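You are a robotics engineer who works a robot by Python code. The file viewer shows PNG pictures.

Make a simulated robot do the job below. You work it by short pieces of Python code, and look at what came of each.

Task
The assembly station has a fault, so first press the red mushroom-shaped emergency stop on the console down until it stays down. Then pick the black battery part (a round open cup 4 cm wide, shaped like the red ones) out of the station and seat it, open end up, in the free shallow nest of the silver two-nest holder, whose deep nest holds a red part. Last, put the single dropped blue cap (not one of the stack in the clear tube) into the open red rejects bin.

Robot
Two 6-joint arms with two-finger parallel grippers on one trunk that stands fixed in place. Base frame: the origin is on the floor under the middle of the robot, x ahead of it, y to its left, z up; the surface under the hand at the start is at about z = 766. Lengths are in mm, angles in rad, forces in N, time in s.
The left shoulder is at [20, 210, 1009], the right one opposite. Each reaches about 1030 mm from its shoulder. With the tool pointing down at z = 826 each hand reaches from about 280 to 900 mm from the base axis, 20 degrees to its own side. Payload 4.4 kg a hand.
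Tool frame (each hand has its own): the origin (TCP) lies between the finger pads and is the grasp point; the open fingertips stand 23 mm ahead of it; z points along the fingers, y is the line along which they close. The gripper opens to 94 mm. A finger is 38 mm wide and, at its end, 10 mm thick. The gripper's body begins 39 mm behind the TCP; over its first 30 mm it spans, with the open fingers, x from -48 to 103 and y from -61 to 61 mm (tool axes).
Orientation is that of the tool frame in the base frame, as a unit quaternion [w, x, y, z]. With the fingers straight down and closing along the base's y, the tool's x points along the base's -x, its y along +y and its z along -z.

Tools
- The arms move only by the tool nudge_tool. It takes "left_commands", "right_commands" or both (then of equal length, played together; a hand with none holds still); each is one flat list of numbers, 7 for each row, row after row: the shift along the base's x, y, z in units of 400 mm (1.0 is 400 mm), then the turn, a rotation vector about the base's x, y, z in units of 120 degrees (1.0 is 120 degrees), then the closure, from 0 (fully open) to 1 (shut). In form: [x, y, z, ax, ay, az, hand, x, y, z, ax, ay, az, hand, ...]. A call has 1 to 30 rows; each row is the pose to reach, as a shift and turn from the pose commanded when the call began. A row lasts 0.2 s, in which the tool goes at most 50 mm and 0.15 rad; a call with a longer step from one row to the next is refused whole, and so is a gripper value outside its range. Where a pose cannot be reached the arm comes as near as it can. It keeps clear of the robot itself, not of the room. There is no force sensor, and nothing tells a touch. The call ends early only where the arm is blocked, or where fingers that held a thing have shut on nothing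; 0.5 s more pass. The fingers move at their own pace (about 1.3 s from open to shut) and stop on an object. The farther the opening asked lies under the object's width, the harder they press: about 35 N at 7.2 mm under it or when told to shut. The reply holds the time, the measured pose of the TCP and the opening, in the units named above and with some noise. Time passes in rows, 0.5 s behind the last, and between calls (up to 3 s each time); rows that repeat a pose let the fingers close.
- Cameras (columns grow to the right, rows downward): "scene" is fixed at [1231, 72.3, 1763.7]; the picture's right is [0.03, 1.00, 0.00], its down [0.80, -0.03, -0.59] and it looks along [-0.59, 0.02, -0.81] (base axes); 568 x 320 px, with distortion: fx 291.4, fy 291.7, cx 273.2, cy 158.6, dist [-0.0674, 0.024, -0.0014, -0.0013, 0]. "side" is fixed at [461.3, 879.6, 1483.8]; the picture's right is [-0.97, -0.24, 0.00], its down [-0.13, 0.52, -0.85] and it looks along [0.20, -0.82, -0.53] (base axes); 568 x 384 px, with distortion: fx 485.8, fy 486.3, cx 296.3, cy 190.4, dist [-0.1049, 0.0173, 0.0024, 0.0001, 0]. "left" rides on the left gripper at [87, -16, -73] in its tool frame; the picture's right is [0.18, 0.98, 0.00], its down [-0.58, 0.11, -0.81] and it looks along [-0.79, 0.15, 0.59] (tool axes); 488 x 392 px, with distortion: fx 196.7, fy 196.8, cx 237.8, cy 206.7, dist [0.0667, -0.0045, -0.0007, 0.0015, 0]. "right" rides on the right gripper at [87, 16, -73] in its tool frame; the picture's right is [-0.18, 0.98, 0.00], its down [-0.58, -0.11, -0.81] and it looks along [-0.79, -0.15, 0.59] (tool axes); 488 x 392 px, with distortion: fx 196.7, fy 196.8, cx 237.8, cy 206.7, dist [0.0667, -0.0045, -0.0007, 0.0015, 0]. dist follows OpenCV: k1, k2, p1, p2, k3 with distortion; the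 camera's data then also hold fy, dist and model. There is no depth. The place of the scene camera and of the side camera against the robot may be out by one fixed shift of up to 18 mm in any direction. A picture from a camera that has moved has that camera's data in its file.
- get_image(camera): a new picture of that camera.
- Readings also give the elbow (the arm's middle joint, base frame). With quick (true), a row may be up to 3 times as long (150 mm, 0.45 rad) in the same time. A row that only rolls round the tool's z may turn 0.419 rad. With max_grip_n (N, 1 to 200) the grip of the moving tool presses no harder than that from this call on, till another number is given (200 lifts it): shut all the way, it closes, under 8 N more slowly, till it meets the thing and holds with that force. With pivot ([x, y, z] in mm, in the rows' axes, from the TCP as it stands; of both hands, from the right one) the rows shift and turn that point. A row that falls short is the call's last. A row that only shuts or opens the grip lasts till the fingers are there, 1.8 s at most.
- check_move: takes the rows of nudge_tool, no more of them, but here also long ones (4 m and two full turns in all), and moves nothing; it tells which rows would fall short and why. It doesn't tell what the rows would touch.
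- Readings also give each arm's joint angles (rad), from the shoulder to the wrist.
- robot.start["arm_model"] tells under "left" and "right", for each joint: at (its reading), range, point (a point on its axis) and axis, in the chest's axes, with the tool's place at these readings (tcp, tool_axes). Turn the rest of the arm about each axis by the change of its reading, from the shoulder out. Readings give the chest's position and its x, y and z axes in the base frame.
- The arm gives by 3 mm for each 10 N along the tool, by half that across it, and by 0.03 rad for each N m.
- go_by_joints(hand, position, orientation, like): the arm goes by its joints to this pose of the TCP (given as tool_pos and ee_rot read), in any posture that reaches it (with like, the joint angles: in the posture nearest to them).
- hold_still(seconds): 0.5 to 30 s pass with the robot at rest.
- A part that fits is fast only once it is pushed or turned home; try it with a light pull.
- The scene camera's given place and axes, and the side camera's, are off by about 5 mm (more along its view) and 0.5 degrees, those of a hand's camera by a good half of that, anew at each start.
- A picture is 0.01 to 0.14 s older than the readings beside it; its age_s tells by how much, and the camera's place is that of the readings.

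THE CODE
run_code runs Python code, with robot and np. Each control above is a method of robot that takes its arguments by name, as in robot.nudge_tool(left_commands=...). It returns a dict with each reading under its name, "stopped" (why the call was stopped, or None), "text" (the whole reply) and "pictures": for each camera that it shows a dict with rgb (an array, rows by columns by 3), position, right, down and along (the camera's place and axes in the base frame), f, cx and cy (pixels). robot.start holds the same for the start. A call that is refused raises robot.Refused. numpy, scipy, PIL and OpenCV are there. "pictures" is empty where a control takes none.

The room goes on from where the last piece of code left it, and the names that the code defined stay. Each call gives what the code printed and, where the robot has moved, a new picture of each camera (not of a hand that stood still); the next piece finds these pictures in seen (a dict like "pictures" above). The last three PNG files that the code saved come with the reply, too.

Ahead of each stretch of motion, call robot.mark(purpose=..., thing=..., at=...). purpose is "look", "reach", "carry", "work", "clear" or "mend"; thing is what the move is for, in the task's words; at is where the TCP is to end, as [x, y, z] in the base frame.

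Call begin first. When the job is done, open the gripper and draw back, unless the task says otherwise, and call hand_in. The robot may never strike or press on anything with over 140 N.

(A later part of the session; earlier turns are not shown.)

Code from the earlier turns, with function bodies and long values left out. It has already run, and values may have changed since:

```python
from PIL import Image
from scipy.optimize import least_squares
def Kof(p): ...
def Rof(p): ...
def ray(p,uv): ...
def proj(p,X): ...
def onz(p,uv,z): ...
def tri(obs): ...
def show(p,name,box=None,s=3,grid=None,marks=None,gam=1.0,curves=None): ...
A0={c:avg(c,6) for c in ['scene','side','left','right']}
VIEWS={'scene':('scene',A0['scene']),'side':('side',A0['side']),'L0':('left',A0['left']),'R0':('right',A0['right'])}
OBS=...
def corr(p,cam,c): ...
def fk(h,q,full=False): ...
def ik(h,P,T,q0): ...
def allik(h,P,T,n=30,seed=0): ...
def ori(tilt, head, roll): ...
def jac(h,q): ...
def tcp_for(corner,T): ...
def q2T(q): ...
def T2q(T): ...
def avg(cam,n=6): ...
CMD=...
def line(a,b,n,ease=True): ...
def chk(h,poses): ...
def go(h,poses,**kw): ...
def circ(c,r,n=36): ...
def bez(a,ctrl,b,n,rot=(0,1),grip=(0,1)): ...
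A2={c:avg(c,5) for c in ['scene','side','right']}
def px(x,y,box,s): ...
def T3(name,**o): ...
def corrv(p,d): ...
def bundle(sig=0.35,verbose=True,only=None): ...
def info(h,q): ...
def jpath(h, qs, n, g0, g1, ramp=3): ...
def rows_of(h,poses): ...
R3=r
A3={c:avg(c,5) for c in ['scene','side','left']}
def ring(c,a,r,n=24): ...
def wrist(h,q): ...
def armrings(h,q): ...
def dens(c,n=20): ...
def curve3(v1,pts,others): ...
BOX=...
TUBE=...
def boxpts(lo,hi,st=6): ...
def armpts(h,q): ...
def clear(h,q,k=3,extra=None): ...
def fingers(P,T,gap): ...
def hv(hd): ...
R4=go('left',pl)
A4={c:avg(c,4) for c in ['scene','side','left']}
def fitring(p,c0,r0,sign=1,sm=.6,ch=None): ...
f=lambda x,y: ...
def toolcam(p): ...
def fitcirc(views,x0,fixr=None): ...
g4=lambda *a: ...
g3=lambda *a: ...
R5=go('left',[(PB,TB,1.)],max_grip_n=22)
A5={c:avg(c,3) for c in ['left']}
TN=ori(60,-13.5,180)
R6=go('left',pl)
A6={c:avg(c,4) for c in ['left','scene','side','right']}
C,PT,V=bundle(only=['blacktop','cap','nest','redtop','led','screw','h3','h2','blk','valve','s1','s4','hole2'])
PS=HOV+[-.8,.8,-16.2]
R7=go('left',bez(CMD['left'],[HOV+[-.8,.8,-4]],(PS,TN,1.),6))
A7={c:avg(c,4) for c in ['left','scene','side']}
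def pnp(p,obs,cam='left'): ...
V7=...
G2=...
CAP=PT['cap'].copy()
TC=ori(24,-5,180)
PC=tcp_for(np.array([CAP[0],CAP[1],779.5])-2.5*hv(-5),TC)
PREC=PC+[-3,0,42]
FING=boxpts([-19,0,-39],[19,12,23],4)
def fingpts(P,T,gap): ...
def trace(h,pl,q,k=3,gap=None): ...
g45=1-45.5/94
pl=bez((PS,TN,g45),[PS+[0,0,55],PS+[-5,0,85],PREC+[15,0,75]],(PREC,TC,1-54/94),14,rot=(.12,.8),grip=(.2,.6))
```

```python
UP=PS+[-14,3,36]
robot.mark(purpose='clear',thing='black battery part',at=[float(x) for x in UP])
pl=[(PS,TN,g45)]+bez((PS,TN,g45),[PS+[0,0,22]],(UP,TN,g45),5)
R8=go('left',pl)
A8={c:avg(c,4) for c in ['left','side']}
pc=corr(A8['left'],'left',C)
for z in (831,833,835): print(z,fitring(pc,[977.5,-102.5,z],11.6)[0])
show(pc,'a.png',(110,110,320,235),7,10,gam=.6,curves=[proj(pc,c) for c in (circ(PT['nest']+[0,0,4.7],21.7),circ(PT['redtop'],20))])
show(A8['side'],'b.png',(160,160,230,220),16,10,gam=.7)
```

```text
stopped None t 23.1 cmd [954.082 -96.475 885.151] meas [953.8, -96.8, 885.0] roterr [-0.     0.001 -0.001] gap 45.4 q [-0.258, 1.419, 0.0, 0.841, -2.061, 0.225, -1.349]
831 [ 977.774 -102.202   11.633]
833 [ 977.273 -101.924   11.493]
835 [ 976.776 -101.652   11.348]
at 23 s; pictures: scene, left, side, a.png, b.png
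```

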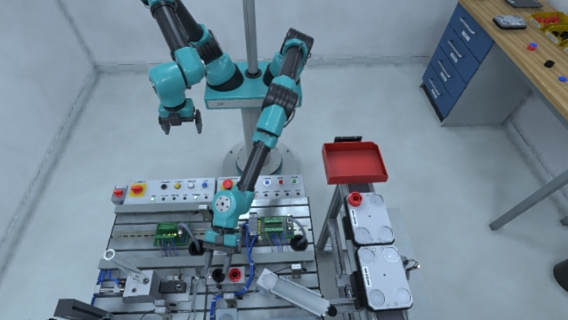

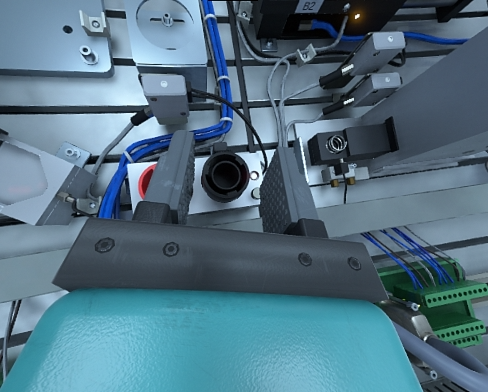

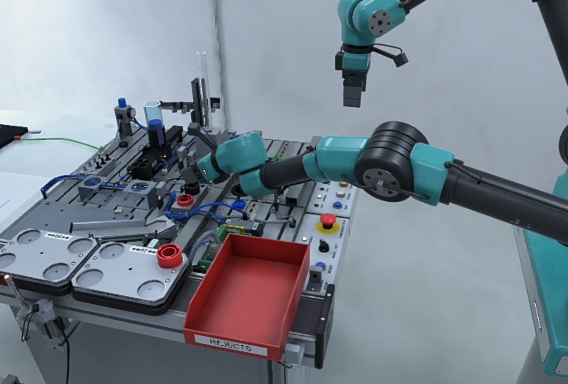

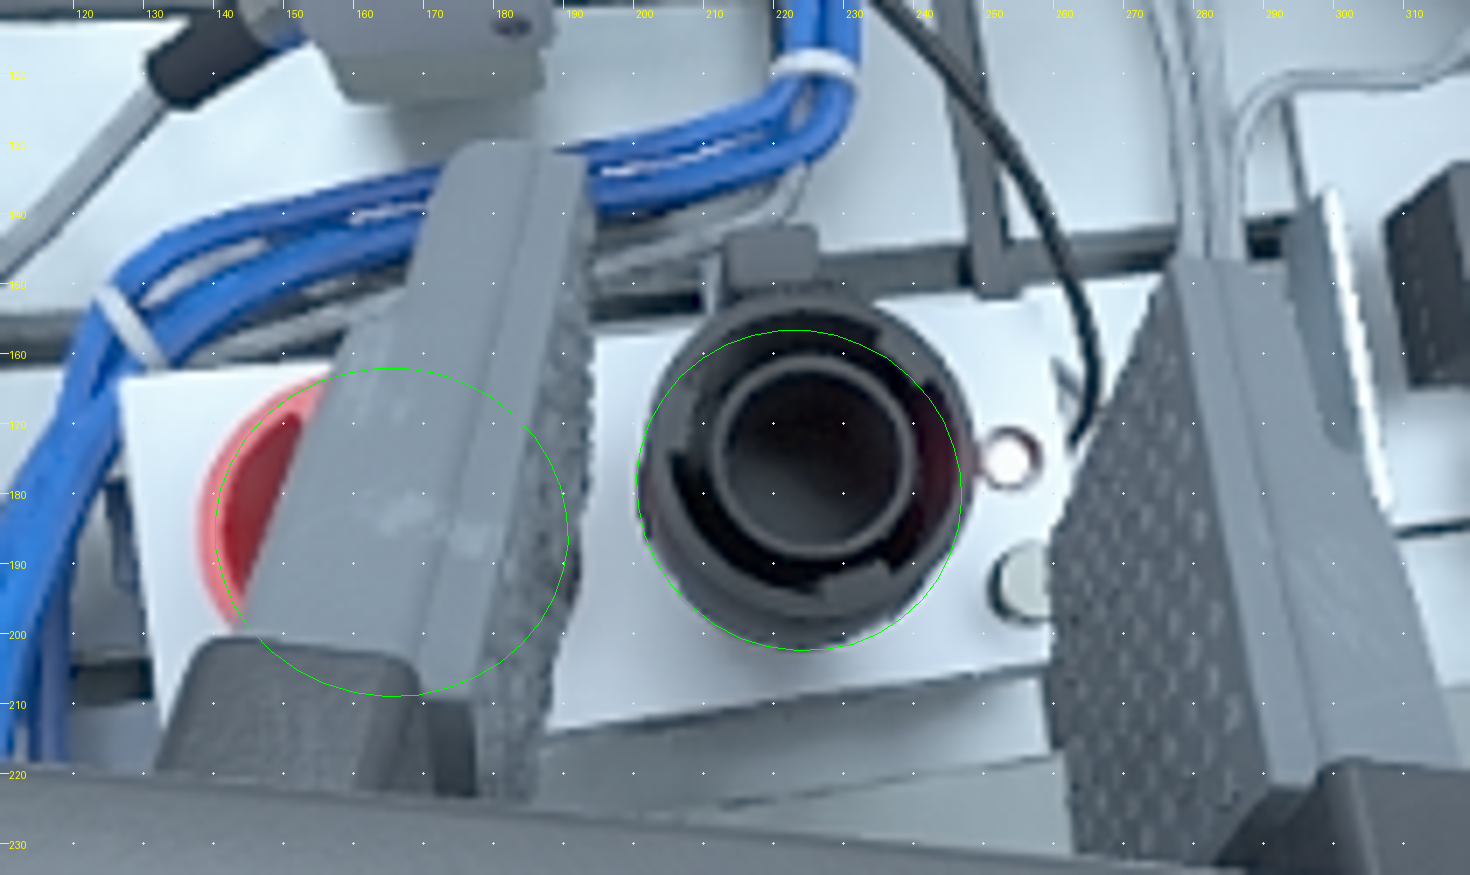

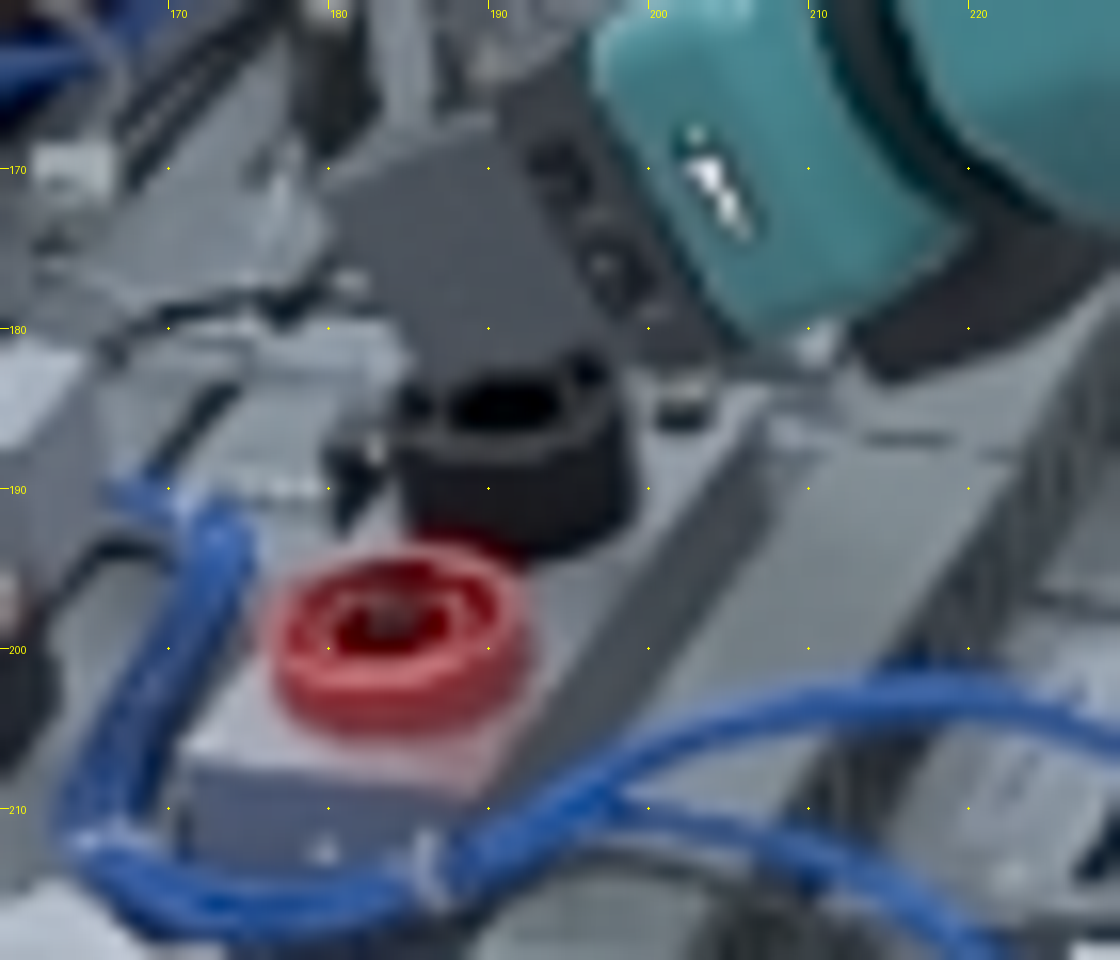

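```python
pl=bez(CMD['left'],[UP+[-35,0,25],PREC+[12,0,52]],(PREC,TC,1-54/94),11,rot=(0,.92),grip=(.1,.6))
trace('left',pl,R8['left_joint angles']); r=chk('left',pl)
if 'every row' in r['text']:
    robot.mark(purpose='reach',thing='dropped blue cap',at=[float(x) for x in PREC])
    R9=go('left',pl)
    A9={c:avg(c,4) for c in ['left','side']}
    pc=corr(A9['left'],'left',C)
    show(pc,'a.png',(0,0,488,260),3.2,20,gam=.8,marks=proj(pc,[CAP,[870,-145.2,777.9],[819,-125,779.2],[818.4,-99.6,779.1]]))
    u,v=proj(pc,CAP)[0].astype(int)
    show(pc,'b.png',(u-45,v-35,u+45,v+35),14,5,gam=.7)
```

```text
[952.  -96.5 886.6] [-0.266  1.413  0.     0.85  -1.993  0.232 -1.407] 0.0 smin 21.5 det -1 [(25.5, 'fing', 'blackseated'), (34.5, 'fing', 'red'), (48.8, 'body', 'H1')]
[945.7 -96.8 890.4] [-0.286  1.39   0.     0.887 -1.844  0.253 -1.53 ] 0.0 smin 21.1 det -1 [(29.3, 'fing', 'blackseated'), (37.8, 'fing', 'red'), (50.8, 'body', 'H1')]
[935.1 -98.1 895.1] [-0.317  1.361  0.     0.927 -1.614  0.292 -1.719] 0.0 smin 20.9 det -1 [(34.8, 'fing', 'blackseated'), (42.2, 'fing', 'red'), (54.9, 'body', 'H1')]
[ 920.8 -100.8  898.4] [-0.356  1.337  0.     0.947 -1.346  0.355 -1.935] 0.0 smin 22.5 det -1 [(45.0, 'fing', 'blackseated'), (50.1, 'fing', 'red'), (59.6, 'body', 'H1')]
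[ 904.4 -104.9  898.1] [-0.391  1.325  0.     0.941 -1.105  0.442 -2.122] 0.0 smin 27.2 det -1 [(57.1, 'fing', 'blackseated'), (60.0, 'fing', 'H1'), (60.1, 'body', 'G2')]
[ 888.2 -109.5  892.5] [-0.419  1.328  0.     0.913 -0.921  0.542 -2.257] 0.0 smin 33.8 det -1 [(46.3, 'fing', 'G2'), (54.7, 'body', 'G2'), (56.4, 'fing', 'H1')]
[ 875.2 -113.3  882.3] [-0.436  1.348  0.     0.861 -0.783  0.647 -2.354] 0.0 smin 39.4 det -1 [(35.9, 'fing', 'G2'), (49.2, 'body', 'G2'), (56.0, 'fing', 'duct')]
[ 866.6 -115.6  870.3] [-0.444  1.383  0.     0.786 -0.681  0.75  -2.428] 0.0 smin 41.5 det -1 [(31.1, 'fing', 'G2'), (43.0, 'body', 'G2'), (51.2, 'fing', 'duct')]
[ 861.9 -116.6  859.7] [-0.447  1.423  0.     0.702 -0.61   0.842 -2.483] 0.0 smin 39.1 det -1 [(28.1, 'fing', 'G2'), (38.0, 'body', 'G2'), (43.6, 'fing', 'duct')]
[ 859.8 -116.8  852.7] [-0.445  1.421  0.     0.728 -0.623  0.822 -2.466] 0.0 smin 40.5 det -1 [(26.4, 'fing', 'G2'), (35.4, 'body', 'G2'), (38.0, 'fing', 'duct')]
[ 859.2 -116.8  850.2] [-0.444  1.421  0.     0.735 -0.626  0.815 -2.461] 0.0 smin 40.9 det -1 [(26.0, 'fing', 'G2'), (34.4, 'body', 'G2'), (36.1, 'fing', 'duct')]
every row is in reach
stopped None t 25.6 cmd [ 859.158 -116.821  850.24 ] meas [858.6, -117.8, 849.5] roterr [-0.002  0.001 -0.001] gap 54.6 q [-0.445, 1.424, 0.0, 0.728, -0.62, 0.82, -2.464]
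at 26 s; pictures: scene, left, side, a.png, b.png
```

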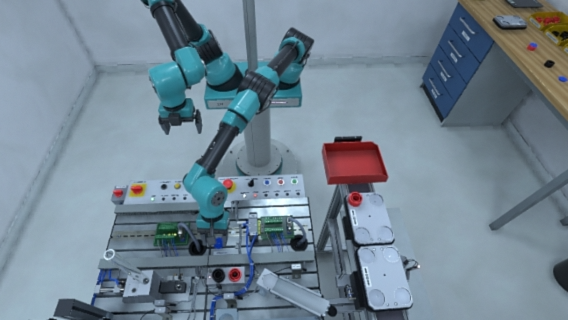

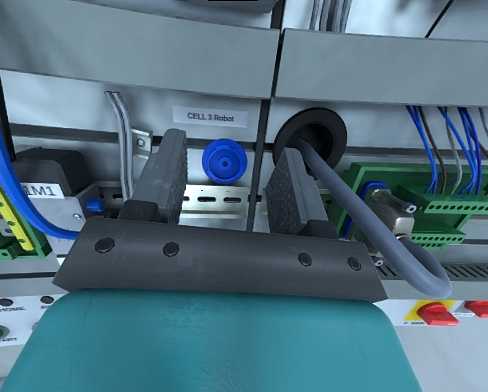

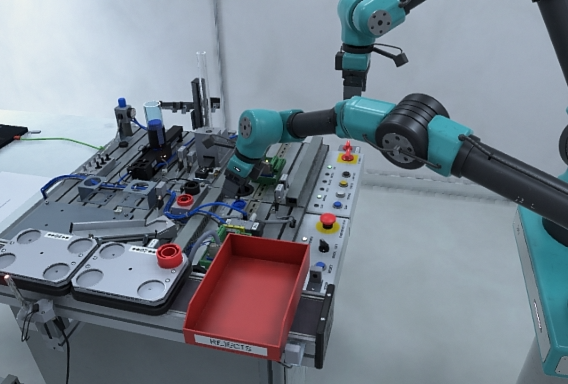

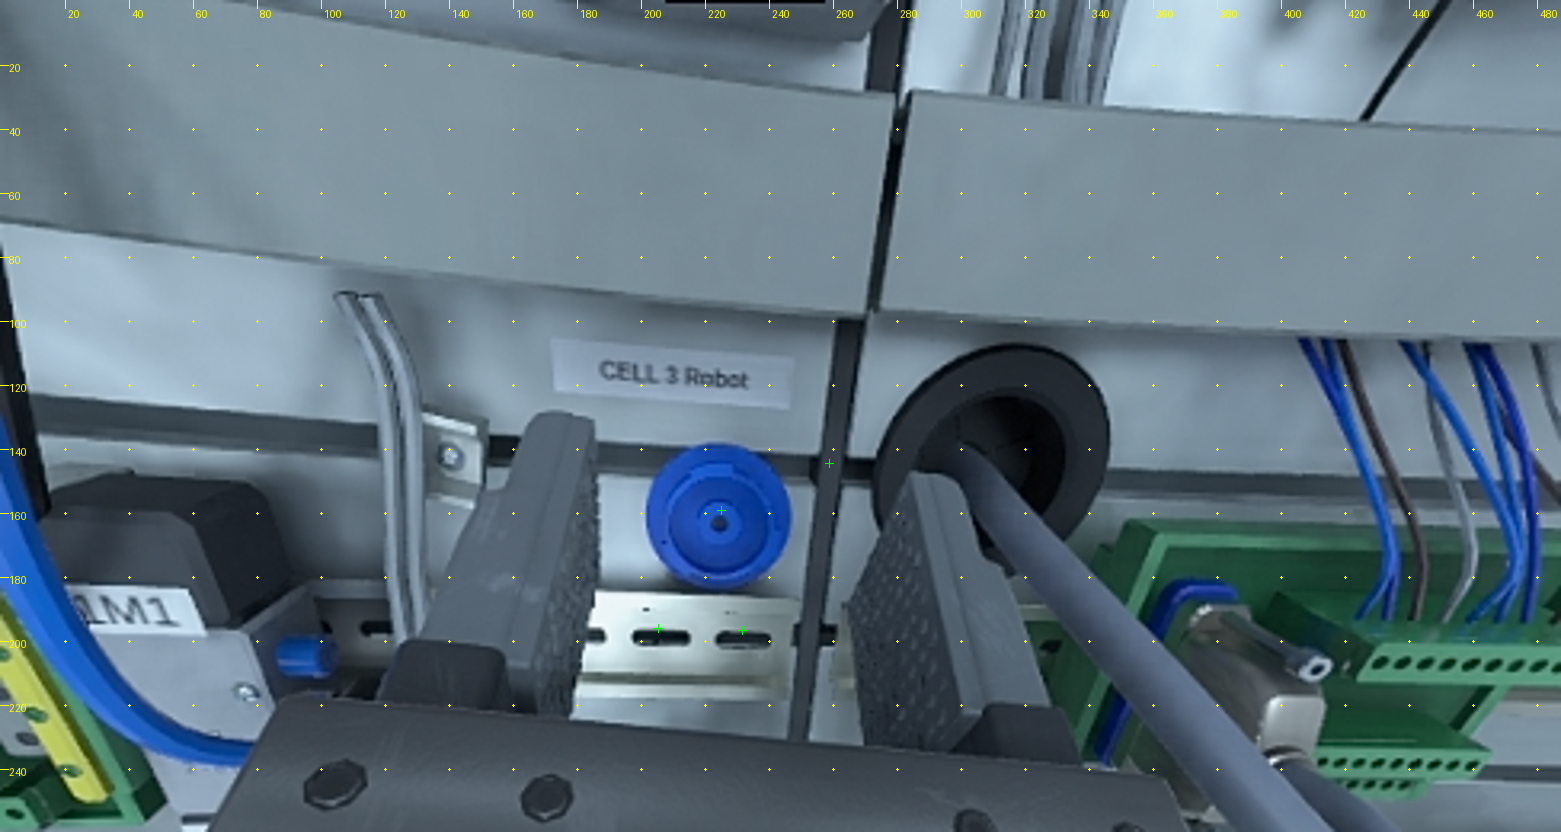

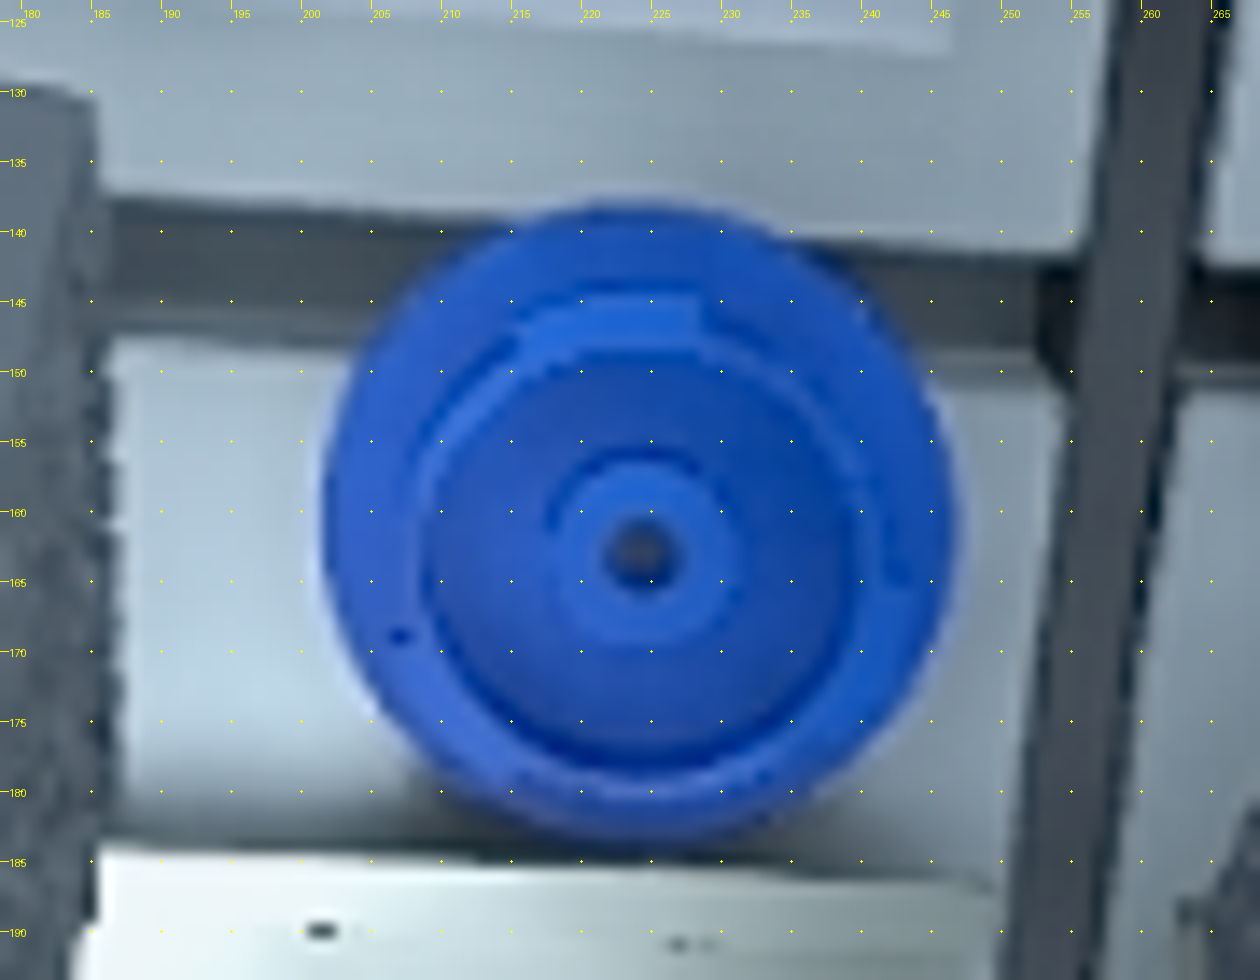

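```python
VIEWS['L9']=('left',A9['left'])
OBS['L9']=dict(cross=(259.2,146.3),slot1=f(661,637),slot2=f(743,639))
OBS['scene'].update(cross=(209.8,247.2),slot1=(216.5,232.6),slot2=(223.9,232.3)); OBS['R2'].update(cross=(280.6,168.6),slot1=(289,152.3),slot2=(299.7,150.2)); OBS['side'].update(cross=(238,198.3),slot1=(253.4,204.8),slot2=(250.6,210))
C,PT,V=bundle(only=['cap','cross','slot1','slot2','nest'])
bx=(u-45,v-35); g9=lambda *a:[px(x,y,bx,14) for x,y in a]
fl=g9((322,520),(345,385),(420,280),(530,217),(640,202),(760,225),(870,300),(940,410),(960,520),(935,650),(860,760),(760,825),(640,848),(520,825),(410,755),(345,650))
rg=g9((415,560),(440,440),(530,360),(640,340),(760,372),(845,460),(868,560),(845,680),(760,765),(640,792),(525,765),(445,680))
def fit2(p,uvs,z):
    X=np.array([onz(p,uv,z) for uv in uvs]); s=least_squares(lambda x:np.hypot(X[:,0]-x[0],X[:,1]-x[1])-x[2],[857,-116,18]); return s.x,np.std(s.fun)
for z in (778,779.5,781): print('flange',z,fit2(V['L9'],fl,z))
for z in (783,785,787,789): print('ring',z,fit2(V['L9'],rg,z))
for uv in g9((520,330),(700,295),(905,572),(830,735),(400,637),(515,778)): X=onz(V['L9'],uv,786)-[855.3,-116,0]; print(np.hypot(X[0],X[1]),np.degrees(np.arctan2(X[1],X[0])))
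print(V['L9']['position'])
cc=fit2(V['L9'],fl,779.5)[0]
cur=[circ([cc[0],cc[1],778],cc[2]),circ([cc[0],cc[1],786],14)]
show(A0['side'],'a.png',(226,193,252,214),25,5,gam=.9,curves=[proj(V['side'],c) for c in cur])
show(A2['right'],'b.png',(279,153,305,174),25,5,curves=[proj(V['R2'],c) for c in cur])
Image.fromarray(np.hstack([np.array(Image.open('a.png')),np.array(Image.open('b.png'))])).save('a.png')
q=dict(A9['left']); a=np.asarray(q['rgb'],float); l=a@[.3,.59,.11]; q['rgb']=np.repeat(np.clip((l-35)*3.2,0,255)[:,:,None],3,2)
show(q,'b.png',(196,133,254,190),18,5)
```

```text
rms px 0.9347784232467862
[[-0.762 -0.899  1.406 -0.005  0.    -0.004]
 [-1.02  -0.652  1.673 -0.001 -0.002 -0.003]
 [ 3.696  1.02   2.66   0.002 -0.005  0.001]
 [-1.032  2.65  -6.237  0.005 -0.002 -0.002]] [ 0.805 -6.878  2.159]
['L0', 'R0', 'R1', 'R2', 'L3', 'L4', 'L6', 'L9']
[[ 0.013  0.219  0.15   0.001 -0.001 -0.   ]
 [-0.275  0.132 -0.144 -0.001 -0.001  0.001]
 [-0.326 -0.475  0.245  0.     0.001 -0.   ]
 [ 0.573  0.253  0.161  0.001 -0.    -0.001]
 [-0.44   0.553  0.545  0.    -0.    -0.001]
 [-0.177 -0.449 -0.411 -0.     0.     0.001]
 [ 0.119 -0.325 -0.111  0.    -0.001  0.001]
 [ 0.37   0.111 -0.478 -0.001  0.     0.   ]]
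cap [ 856.6 -116.3  783. ] [1.1 1.  1.4]
cross [ 869.5 -145.2  779. ] [0.9 1.  1.3]
nest [ 977.6 -102.3  810.3] [1.  1.  1.3]
slot1 [ 820.1 -102.1  785.9] [1.  1.8 1.4]
slot2 [ 816.2 -119.   777.3] [1.1 7.5 2. ]
  res scene tie1 [0.331 0.863]
  res scene slot1 [ 6.256 -0.395]
  res scene slot2 [-5.456 -0.046]
  res side yellow [-0.022 -0.814]
  res side tie2 [0.883 0.418]
  res side slot1 [-3.254  2.591]
  res side slot2 [ 3.177 -3.222]
  res R2 slot1 [10.256  0.296]
  res R2 slot2 [-8.303 -0.111]
  res L3 clip2 [-0.101  0.77 ]
  res L9 slot1 [1.829 0.213]
  res L9 slot2 [-6.228 -0.35 ]
flange 778 (array([ 853.301, -116.016,   20.724]), np.float64(0.23445066099449058))
flange 779.5 (array([ 853.774, -115.958,   20.545]), np.float64(0.23241934228139935))
flange 781 (array([ 854.247, -115.901,   20.365]), np.float64(0.23038802356828791))
ring 783 (array([ 852.897, -115.963,   14.475]), np.float64(0.2161201395102506))
ring 785 (array([ 853.551, -115.885,   14.302]), np.float64(0.21354922326754366))
ring 787 (array([ 854.205, -115.806,   14.13 ]), np.float64(0.2109783070248306))
ring 789 (array([ 854.859, -115.728,   13.958]), np.float64(0.20840739078212323))
15.083210247836844 32.1037863753317
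15.651993493117706 -8.570477471572646
15.995422916079455 -90.72825197456837
16.516543320895497 -132.04394180686648
16.08703527480973 112.60717192695098
16.85385956271398 153.28193066947927
[ 907.874 -109.382  951.127]
at 26 s; pictures: a.png, b.png
```

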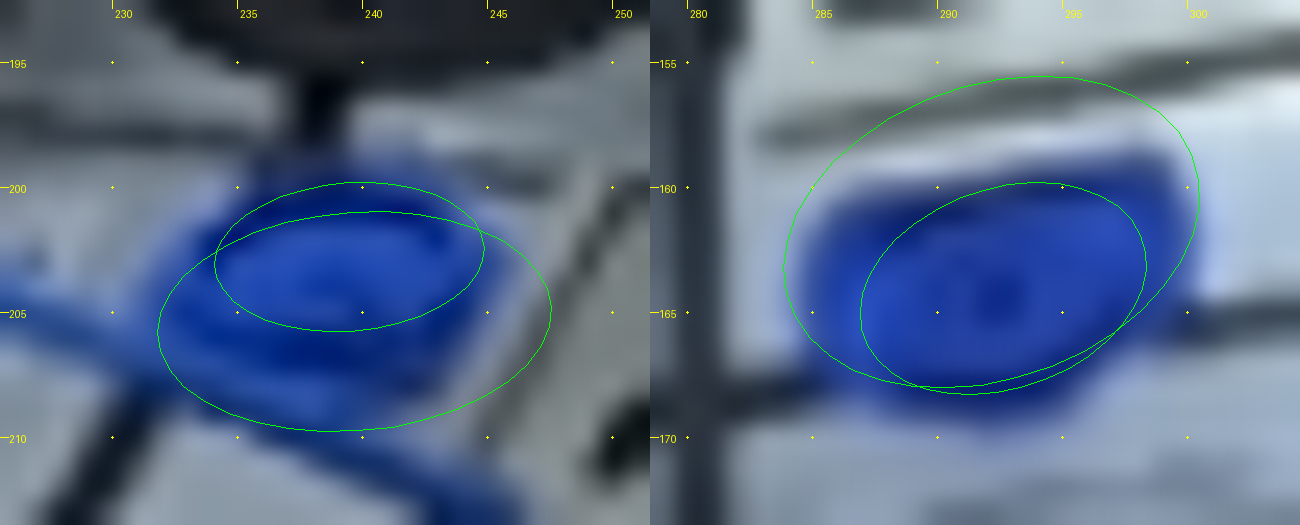

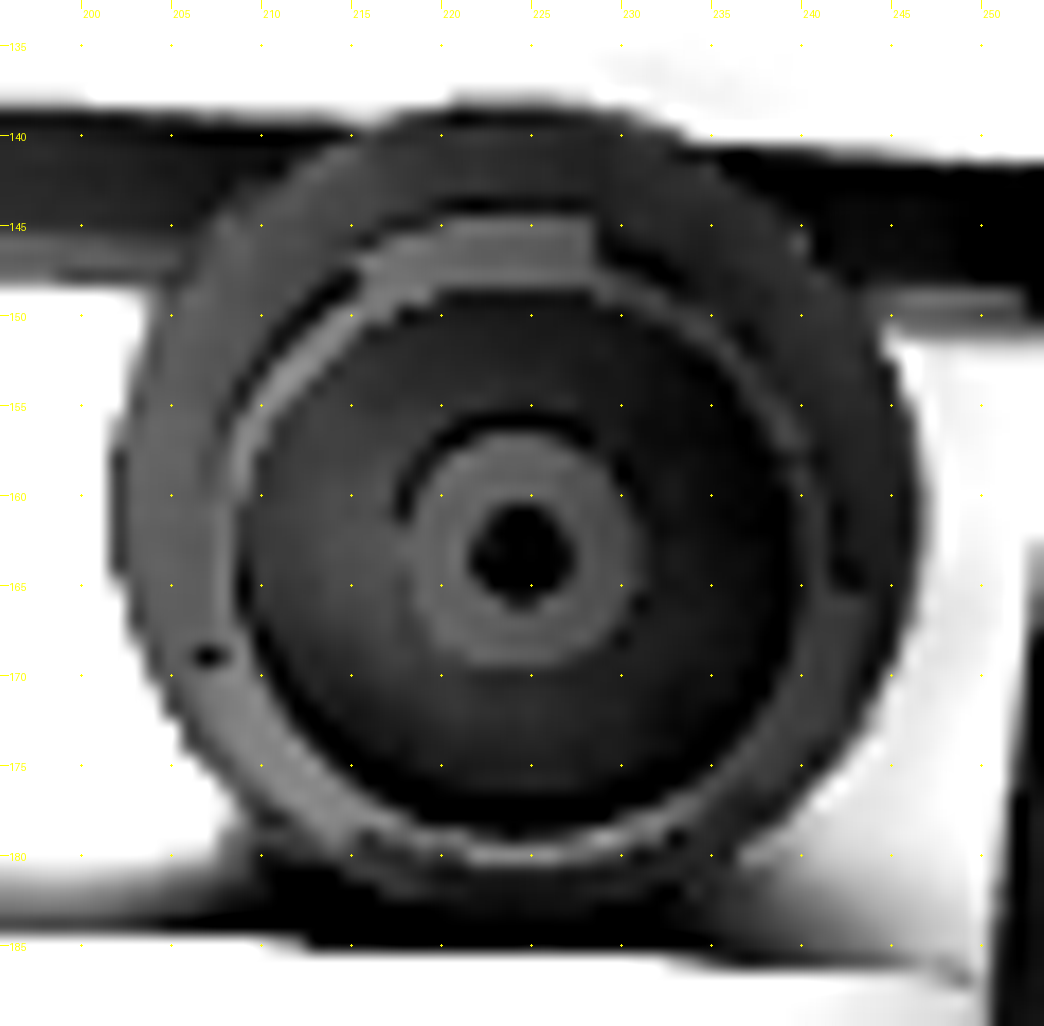

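```python
OBS['L9']=dict(cross=(259.2,146.3),slot2=f(661,637),slot1=f(743,639),label=f(673,375))
OBS['scene'].update(label=(222.0,252.3)); OBS['R2'].update(label=(296.5,171.9))
for o in OBS.values(): o.pop('cap',None)
C,PT,V=bundle(only=['cap','cross','slot1','slot2','nest','label'])
for z in (778,779.5,781,783): print('flange',z,fit2(V['L9'],fl,z),onz(V['scene'],(218.5,242.7),z))
for z in (783,785,787,789): print('ring',z,fit2(V['L9'],rg,z))
T3('ring c',side=(238.7,202),L9=(224.4,163.9))
T3('boss',side=(238.6,203.3),L9=(224.4,163.1),R2=(292.3,164.4),scene=(218.5,242.9))
for zr in (786,789):
  cc=fit2(V['L9'],rg,zr)[0]
  cur=[circ([cc[0],cc[1],zr-6.5],20),circ([cc[0],cc[1],zr],14)]
  show(A0['side'],'a.png',(226,193,252,214),25,5,gam=.9,curves=[proj(V['side'],c) for c in cur])
  show(A2['right'],'b.png',(279,153,305,174),25,5,curves=[proj(V['R2'],c) for c in cur])
  Image.fromarray(np.hstack([np.array(Image.open('a.png')),np.array(Image.open('b.png'))])).save('z%d.png'%zr)
```

```text
rms px 0.1785024188148485
[[-0.98  -0.964  1.109 -0.004 -0.    -0.004]
 [-0.954 -0.506  1.187 -0.001 -0.002 -0.004]
 [ 3.566  1.07   1.883  0.002 -0.005  0.   ]
 [-1.02   2.627 -6.648  0.005 -0.002 -0.002]] [ 0.235 -7.039  2.546]
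['L0', 'R0', 'R1', 'R2', 'L3', 'L4', 'L6', 'L9']
[[ 0.038  0.245  0.154  0.001 -0.001 -0.   ]
 [-0.243  0.114 -0.172 -0.001 -0.001  0.001]
 [-0.342 -0.433  0.312  0.001  0.001 -0.   ]
 [ 0.546  0.237  0.128  0.001 -0.    -0.001]
 [-0.424  0.517  0.481  0.    -0.    -0.001]
 [-0.191 -0.485 -0.521 -0.     0.     0.001]
 [-0.006 -0.398 -0.15   0.    -0.001  0.001]
 [ 0.672  0.279 -0.347 -0.001  0.    -0.   ]]
cross [ 869.9 -145.1  778.9] [0.9 0.9 1.3]
label [ 889.8 -102.5  779.4] [0.9 0.9 1.6]
nest [ 977.4 -102.2  810.9] [1.  1.  1.3]
slot1 [ 818.2 -124.7  780.8] [0.9 0.9 1.3]
slot2 [817.7 -99.7 780.5] [0.9 0.9 1.2]
  res scene tie1 [0.341 0.846]
  res side yellow [-0.014 -0.802]
  res side tie2 [0.878 0.421]
  res L3 clip2 [-0.101  0.768]
flange 778 (array([ 853.687, -115.737,   20.822]), np.float64(0.23519651154425752)) [ 854.938 -115.867  778.   ]
flange 779.5 (array([ 854.16 , -115.679,   20.642]), np.float64(0.233168287796107)) [ 855.507 -115.593  779.5  ]
flange 781 (array([ 854.633, -115.621,   20.463]), np.float64(0.2311400640479561)) [ 856.076 -115.319  781.   ]
flange 783 (array([ 855.263, -115.543,   20.223]), np.float64(0.22843576571708252)) [ 856.835 -114.955  783.   ]
ring 783 (array([ 853.273, -115.681,   14.545]), np.float64(0.21746824717437005))
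ring 785 (array([ 853.927, -115.602,   14.373]), np.float64(0.21489378596421546))
ring 787 (array([ 854.581, -115.523,   14.2  ]), np.float64(0.2123193247540521))
ring 789 (array([ 855.235, -115.444,   14.028]), np.float64(0.20974486354389812))
ring c [ 855.6 -115.5  788.7] [[-0.1, 0.0], [0.1, 0.2]]
boss [ 856.3 -115.6  784.1] [[-0.1, 0.2], [0.1, -1.5], [0.2, -0.0], [-0.2, -0.4]]
at 26 s; pictures: a.png, b.png, z789.png
```

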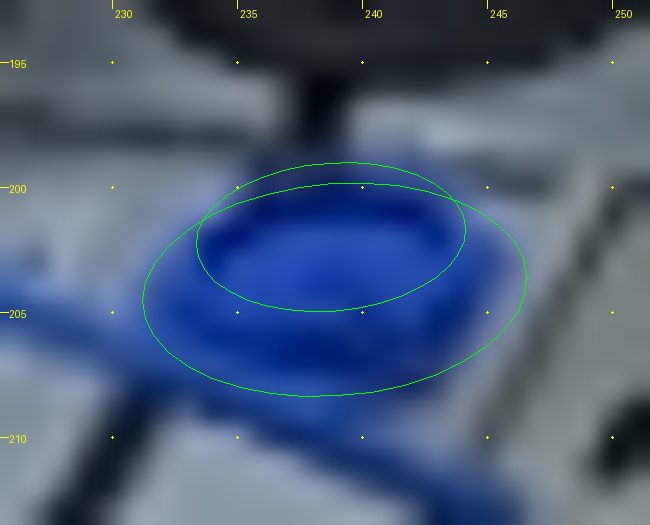

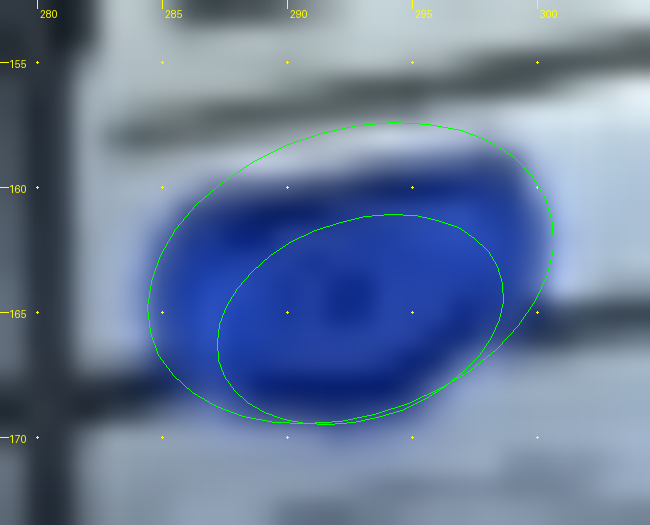

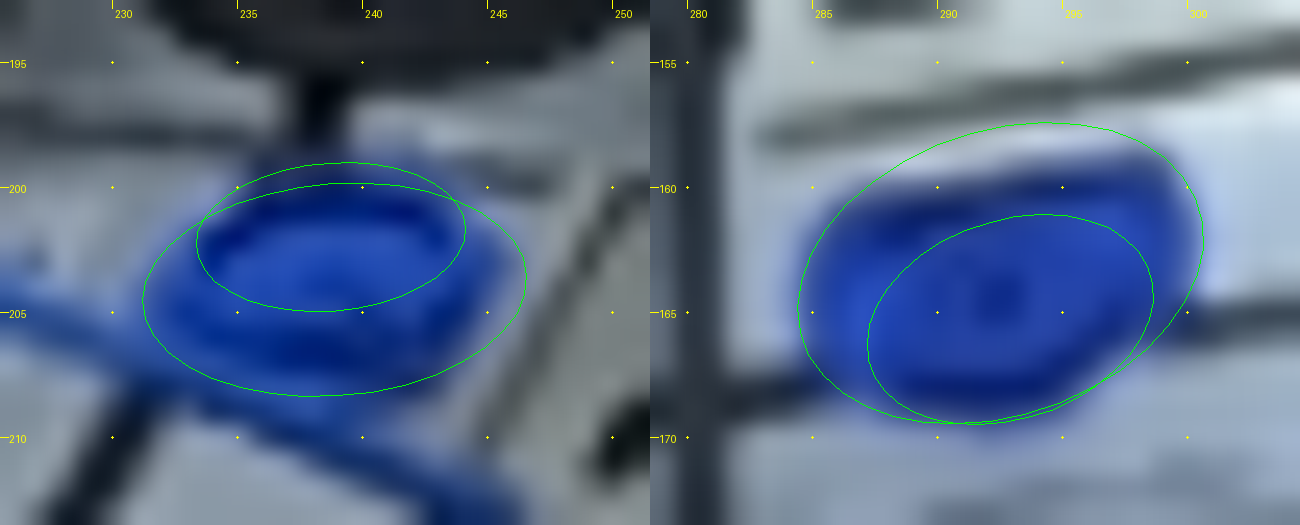

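```python
camt=np.mean([q2T(R['left_ee_rot']).T@(A['left']['position']-np.array(R['left_tool_pos'])) for R,A in ((robot.start,A0),(R3,A3),(R4,A4),(R5,A5),(R6,A6),(R7,A7),(R8,A8),(R9,A9))],0); print('camt',camt)
T9=q2T(R9['left_ee_rot']); tcp9=A9['left']['position']+(V['L9']['position']-corr(A9['left'],'left',C)['position'])-T9@camt
print(tcp9,R9['left_tool_pos'],CMD['left'][0])
OFF9=(tcp9*2+np.array(R9['left_tool_pos']))/3-CMD['left'][0]; print(OFF9)
CAP=np.array([855.2,-115.5,779.2])
TC=ori(24,-10,180); PC=tcp_for(CAP+[0,0,3.6]-3*hv(-10),TC)-OFF9; print(PC)
pl=bez(CMD['left'],[PC+[0,0,20]],(PC,TC,1-41/94),7,rot=(0,.7),grip=(0,.5))
trace('left',pl,R9['left_joint angles'])
robot.mark(purpose='reach',thing='dropped blue cap',at=[float(x) for x in PC])
R10=go('left',pl)
A10={c:avg(c,4) for c in ['left','side']}
Pm=np.array(R10['left_tool_pos']); Tm=q2T(R10['left_ee_rot'])
pc=corr(A10['left'],'left',C); print(A10['left']['position']-Tm@camt)
show(pc,'a.png',(150,110,320,240),8,10,gam=.7,curves=[proj(pc,c) for c in fingers(Pm,Tm,R10['left_finger_gap'])]+[proj(pc,circ(CAP+[0,0,3],20)),proj(pc,circ(CAP+[0,0,9.7],14))],marks=proj(pc,[PT[n] for n in ('slot1','slot2','label','cross')]))
show(A10['side'],'b.png',(200,160,300,225),12,10,gam=.7)
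```

```text
camt [ 87.409 -16.787 -73.359]
[ 858.63  -117.696  850.275] [858.6, -117.8, 849.5] [ 859.158 -116.821  850.24 ]
[-0.538 -0.91  -0.223]
[ 860.664 -115.459  811.763]
[ 859.3 -116.7  848.3] [-0.443  1.422  0.     0.736 -0.625  0.812 -2.468] 0.0 smin 40.8 det -1 [(26.5, 'fing', 'G2'), (33.8, 'body', 'G2'), (34.3, 'fing', 'duct')]
[ 859.7 -116.3  843. ] [-0.439  1.427  0.     0.736 -0.62   0.801 -2.488] 0.0 smin 40.7 det -1 [(28.2, 'fing', 'G2'), (29.3, 'fing', 'duct'), (32.4, 'body', 'G2')]
[ 860.1 -116.   835.3] [-0.434  1.435  0.     0.736 -0.612  0.787 -2.518] 0.0 smin 40.5 det -1 [(22.6, 'fing', 'duct'), (29.9, 'body', 'G2'), (30.3, 'fing', 'G2')]
[ 860.4 -115.7  826.7] [-0.429  1.444  0.     0.735 -0.602  0.771 -2.552] 0.0 smin 40.3 det -1 [(16.3, 'fing', 'duct'), (26.8, 'body', 'G2'), (31.0, 'fing', 'G2')]
[ 860.6 -115.5  819. ] [-0.425  1.453  0.     0.732 -0.601  0.761 -2.564] 0.0 smin 40.0 det -1 [(13.5, 'fing', 'duct'), (24.4, 'body', 'G2'), (30.3, 'fing', 'G2')]
[ 860.7 -115.5  813.7] [-0.422  1.46   0.     0.731 -0.604  0.756 -2.562] 0.0 smin 39.6 det -1 [(13.4, 'fing', 'duct'), (23.2, 'body', 'G2'), (29.7, 'fing', 'G2')]
[ 860.7 -115.5  811.8] [-0.422  1.463  0.     0.73  -0.605  0.754 -2.561] 0.0 smin 39.5 det -1 [(13.4, 'fing', 'duct'), (22.6, 'body', 'G2'), (29.7, 'fing', 'G2')]
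stopped None t 27.3 cmd [ 860.664 -115.459  811.763] meas [860.0, -114.9, 813.0] roterr [ 0.    -0.002 -0.001] gap 40.3 q [-0.421, 1.461, 0.0, 0.733, -0.606, 0.75, -2.562]
[ 860.318 -114.833  811.827]
at 27 s; pictures: scene, left, side, a.png, b.png
```

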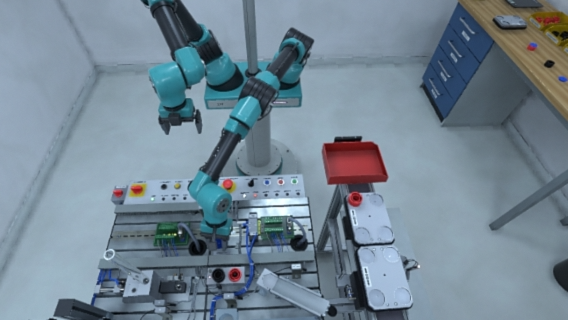

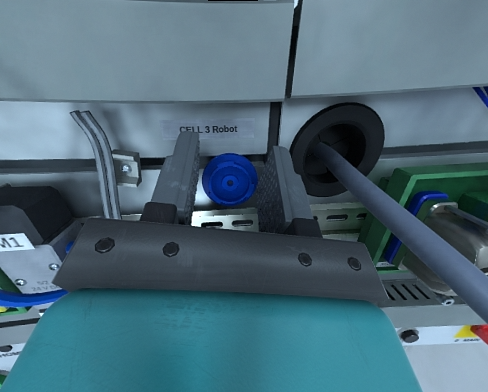

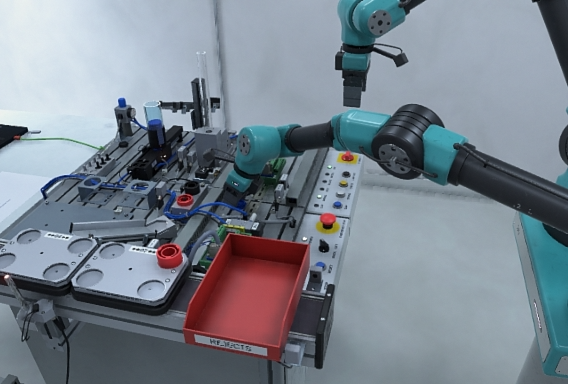

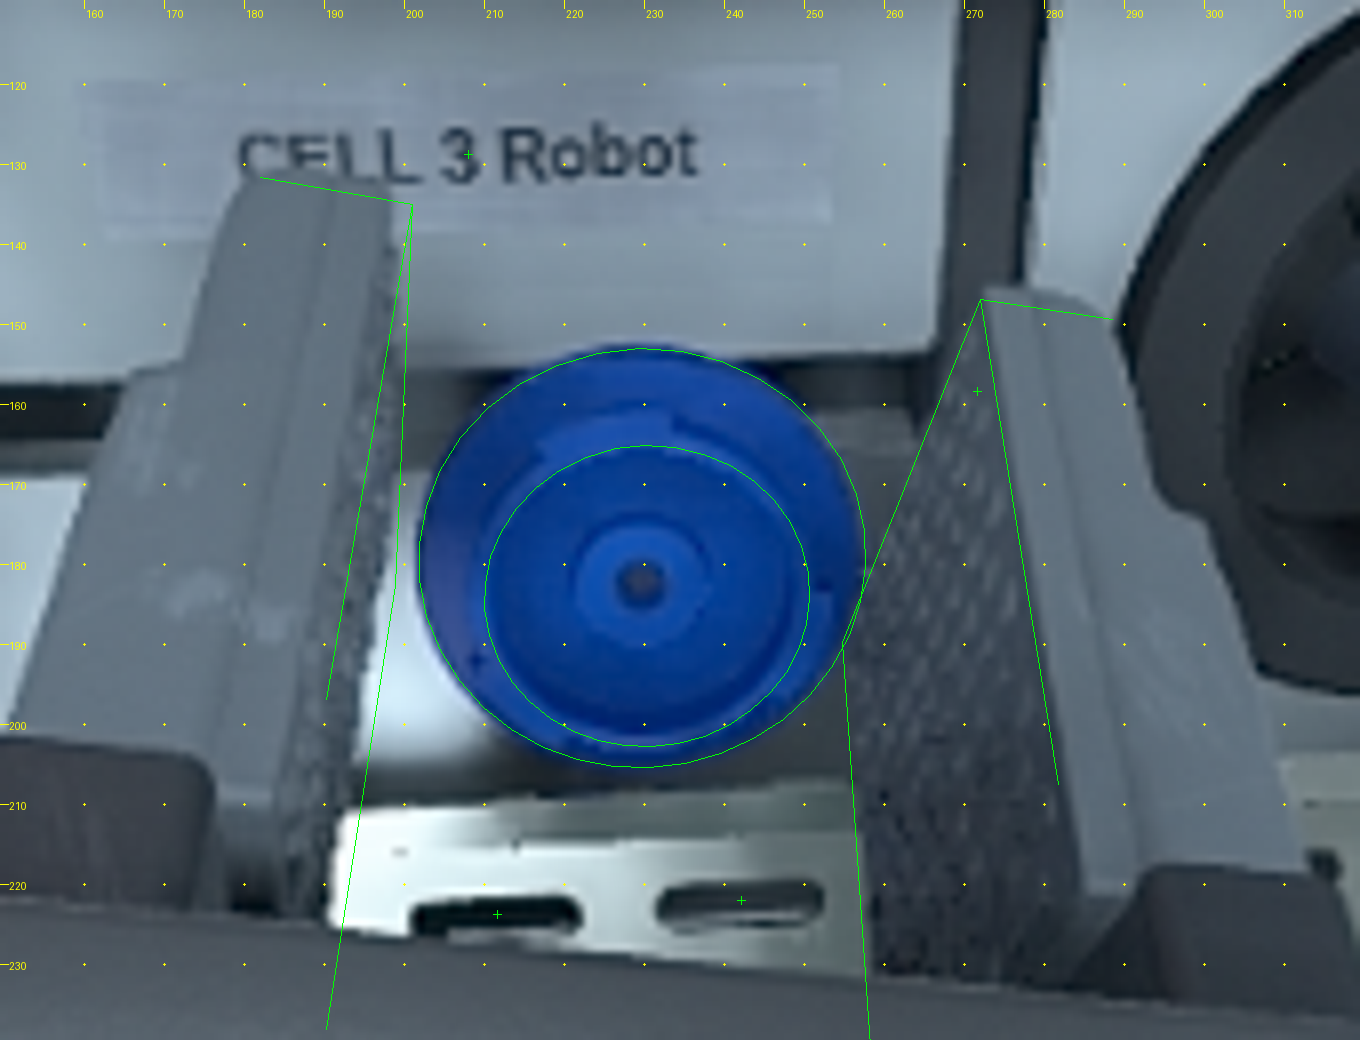

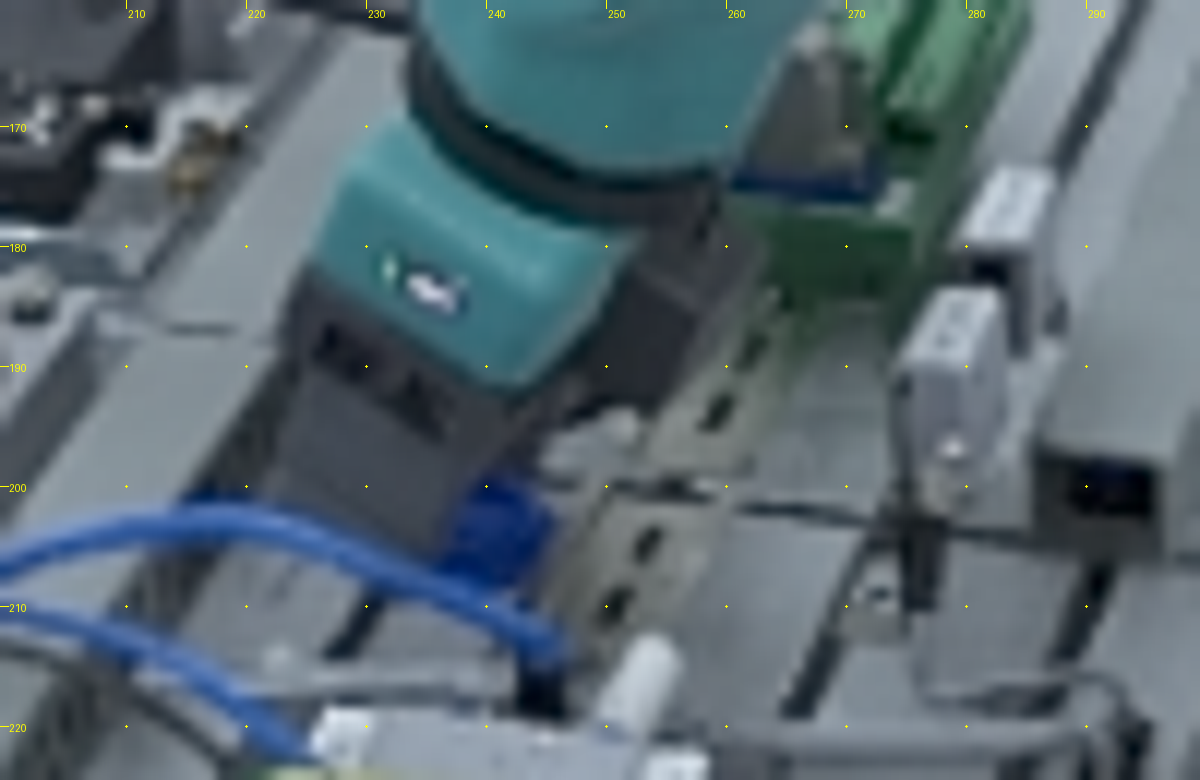

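```python
robot.mark(purpose='reach',thing='dropped blue cap',at=[float(x) for x in PC])
R11=go('left',[(PC,TC,1.)],max_grip_n=14)
A11={c:avg(c,3) for c in ['left']}
show(A11['left'],'a.png',(170,120,300,235),8,10,gam=.7)
show(A0['scene'],'b.png',(312,130,398,192),12,5,gam=.8)
show(A0['side'],'c.png',(175,225,340,375),7,10,gam=.8)
```

```text
stopped None t 28.3 cmd [ 860.664 -115.459  811.763] meas [859.9, -114.9, 812.7] roterr [ 0.    -0.002 -0.001] gap 30.2 q [-0.421, 1.461, 0.0, 0.733, -0.606, 0.75, -2.562]
at 28 s; pictures: scene, left, side, a.png, b.png, c.png
```

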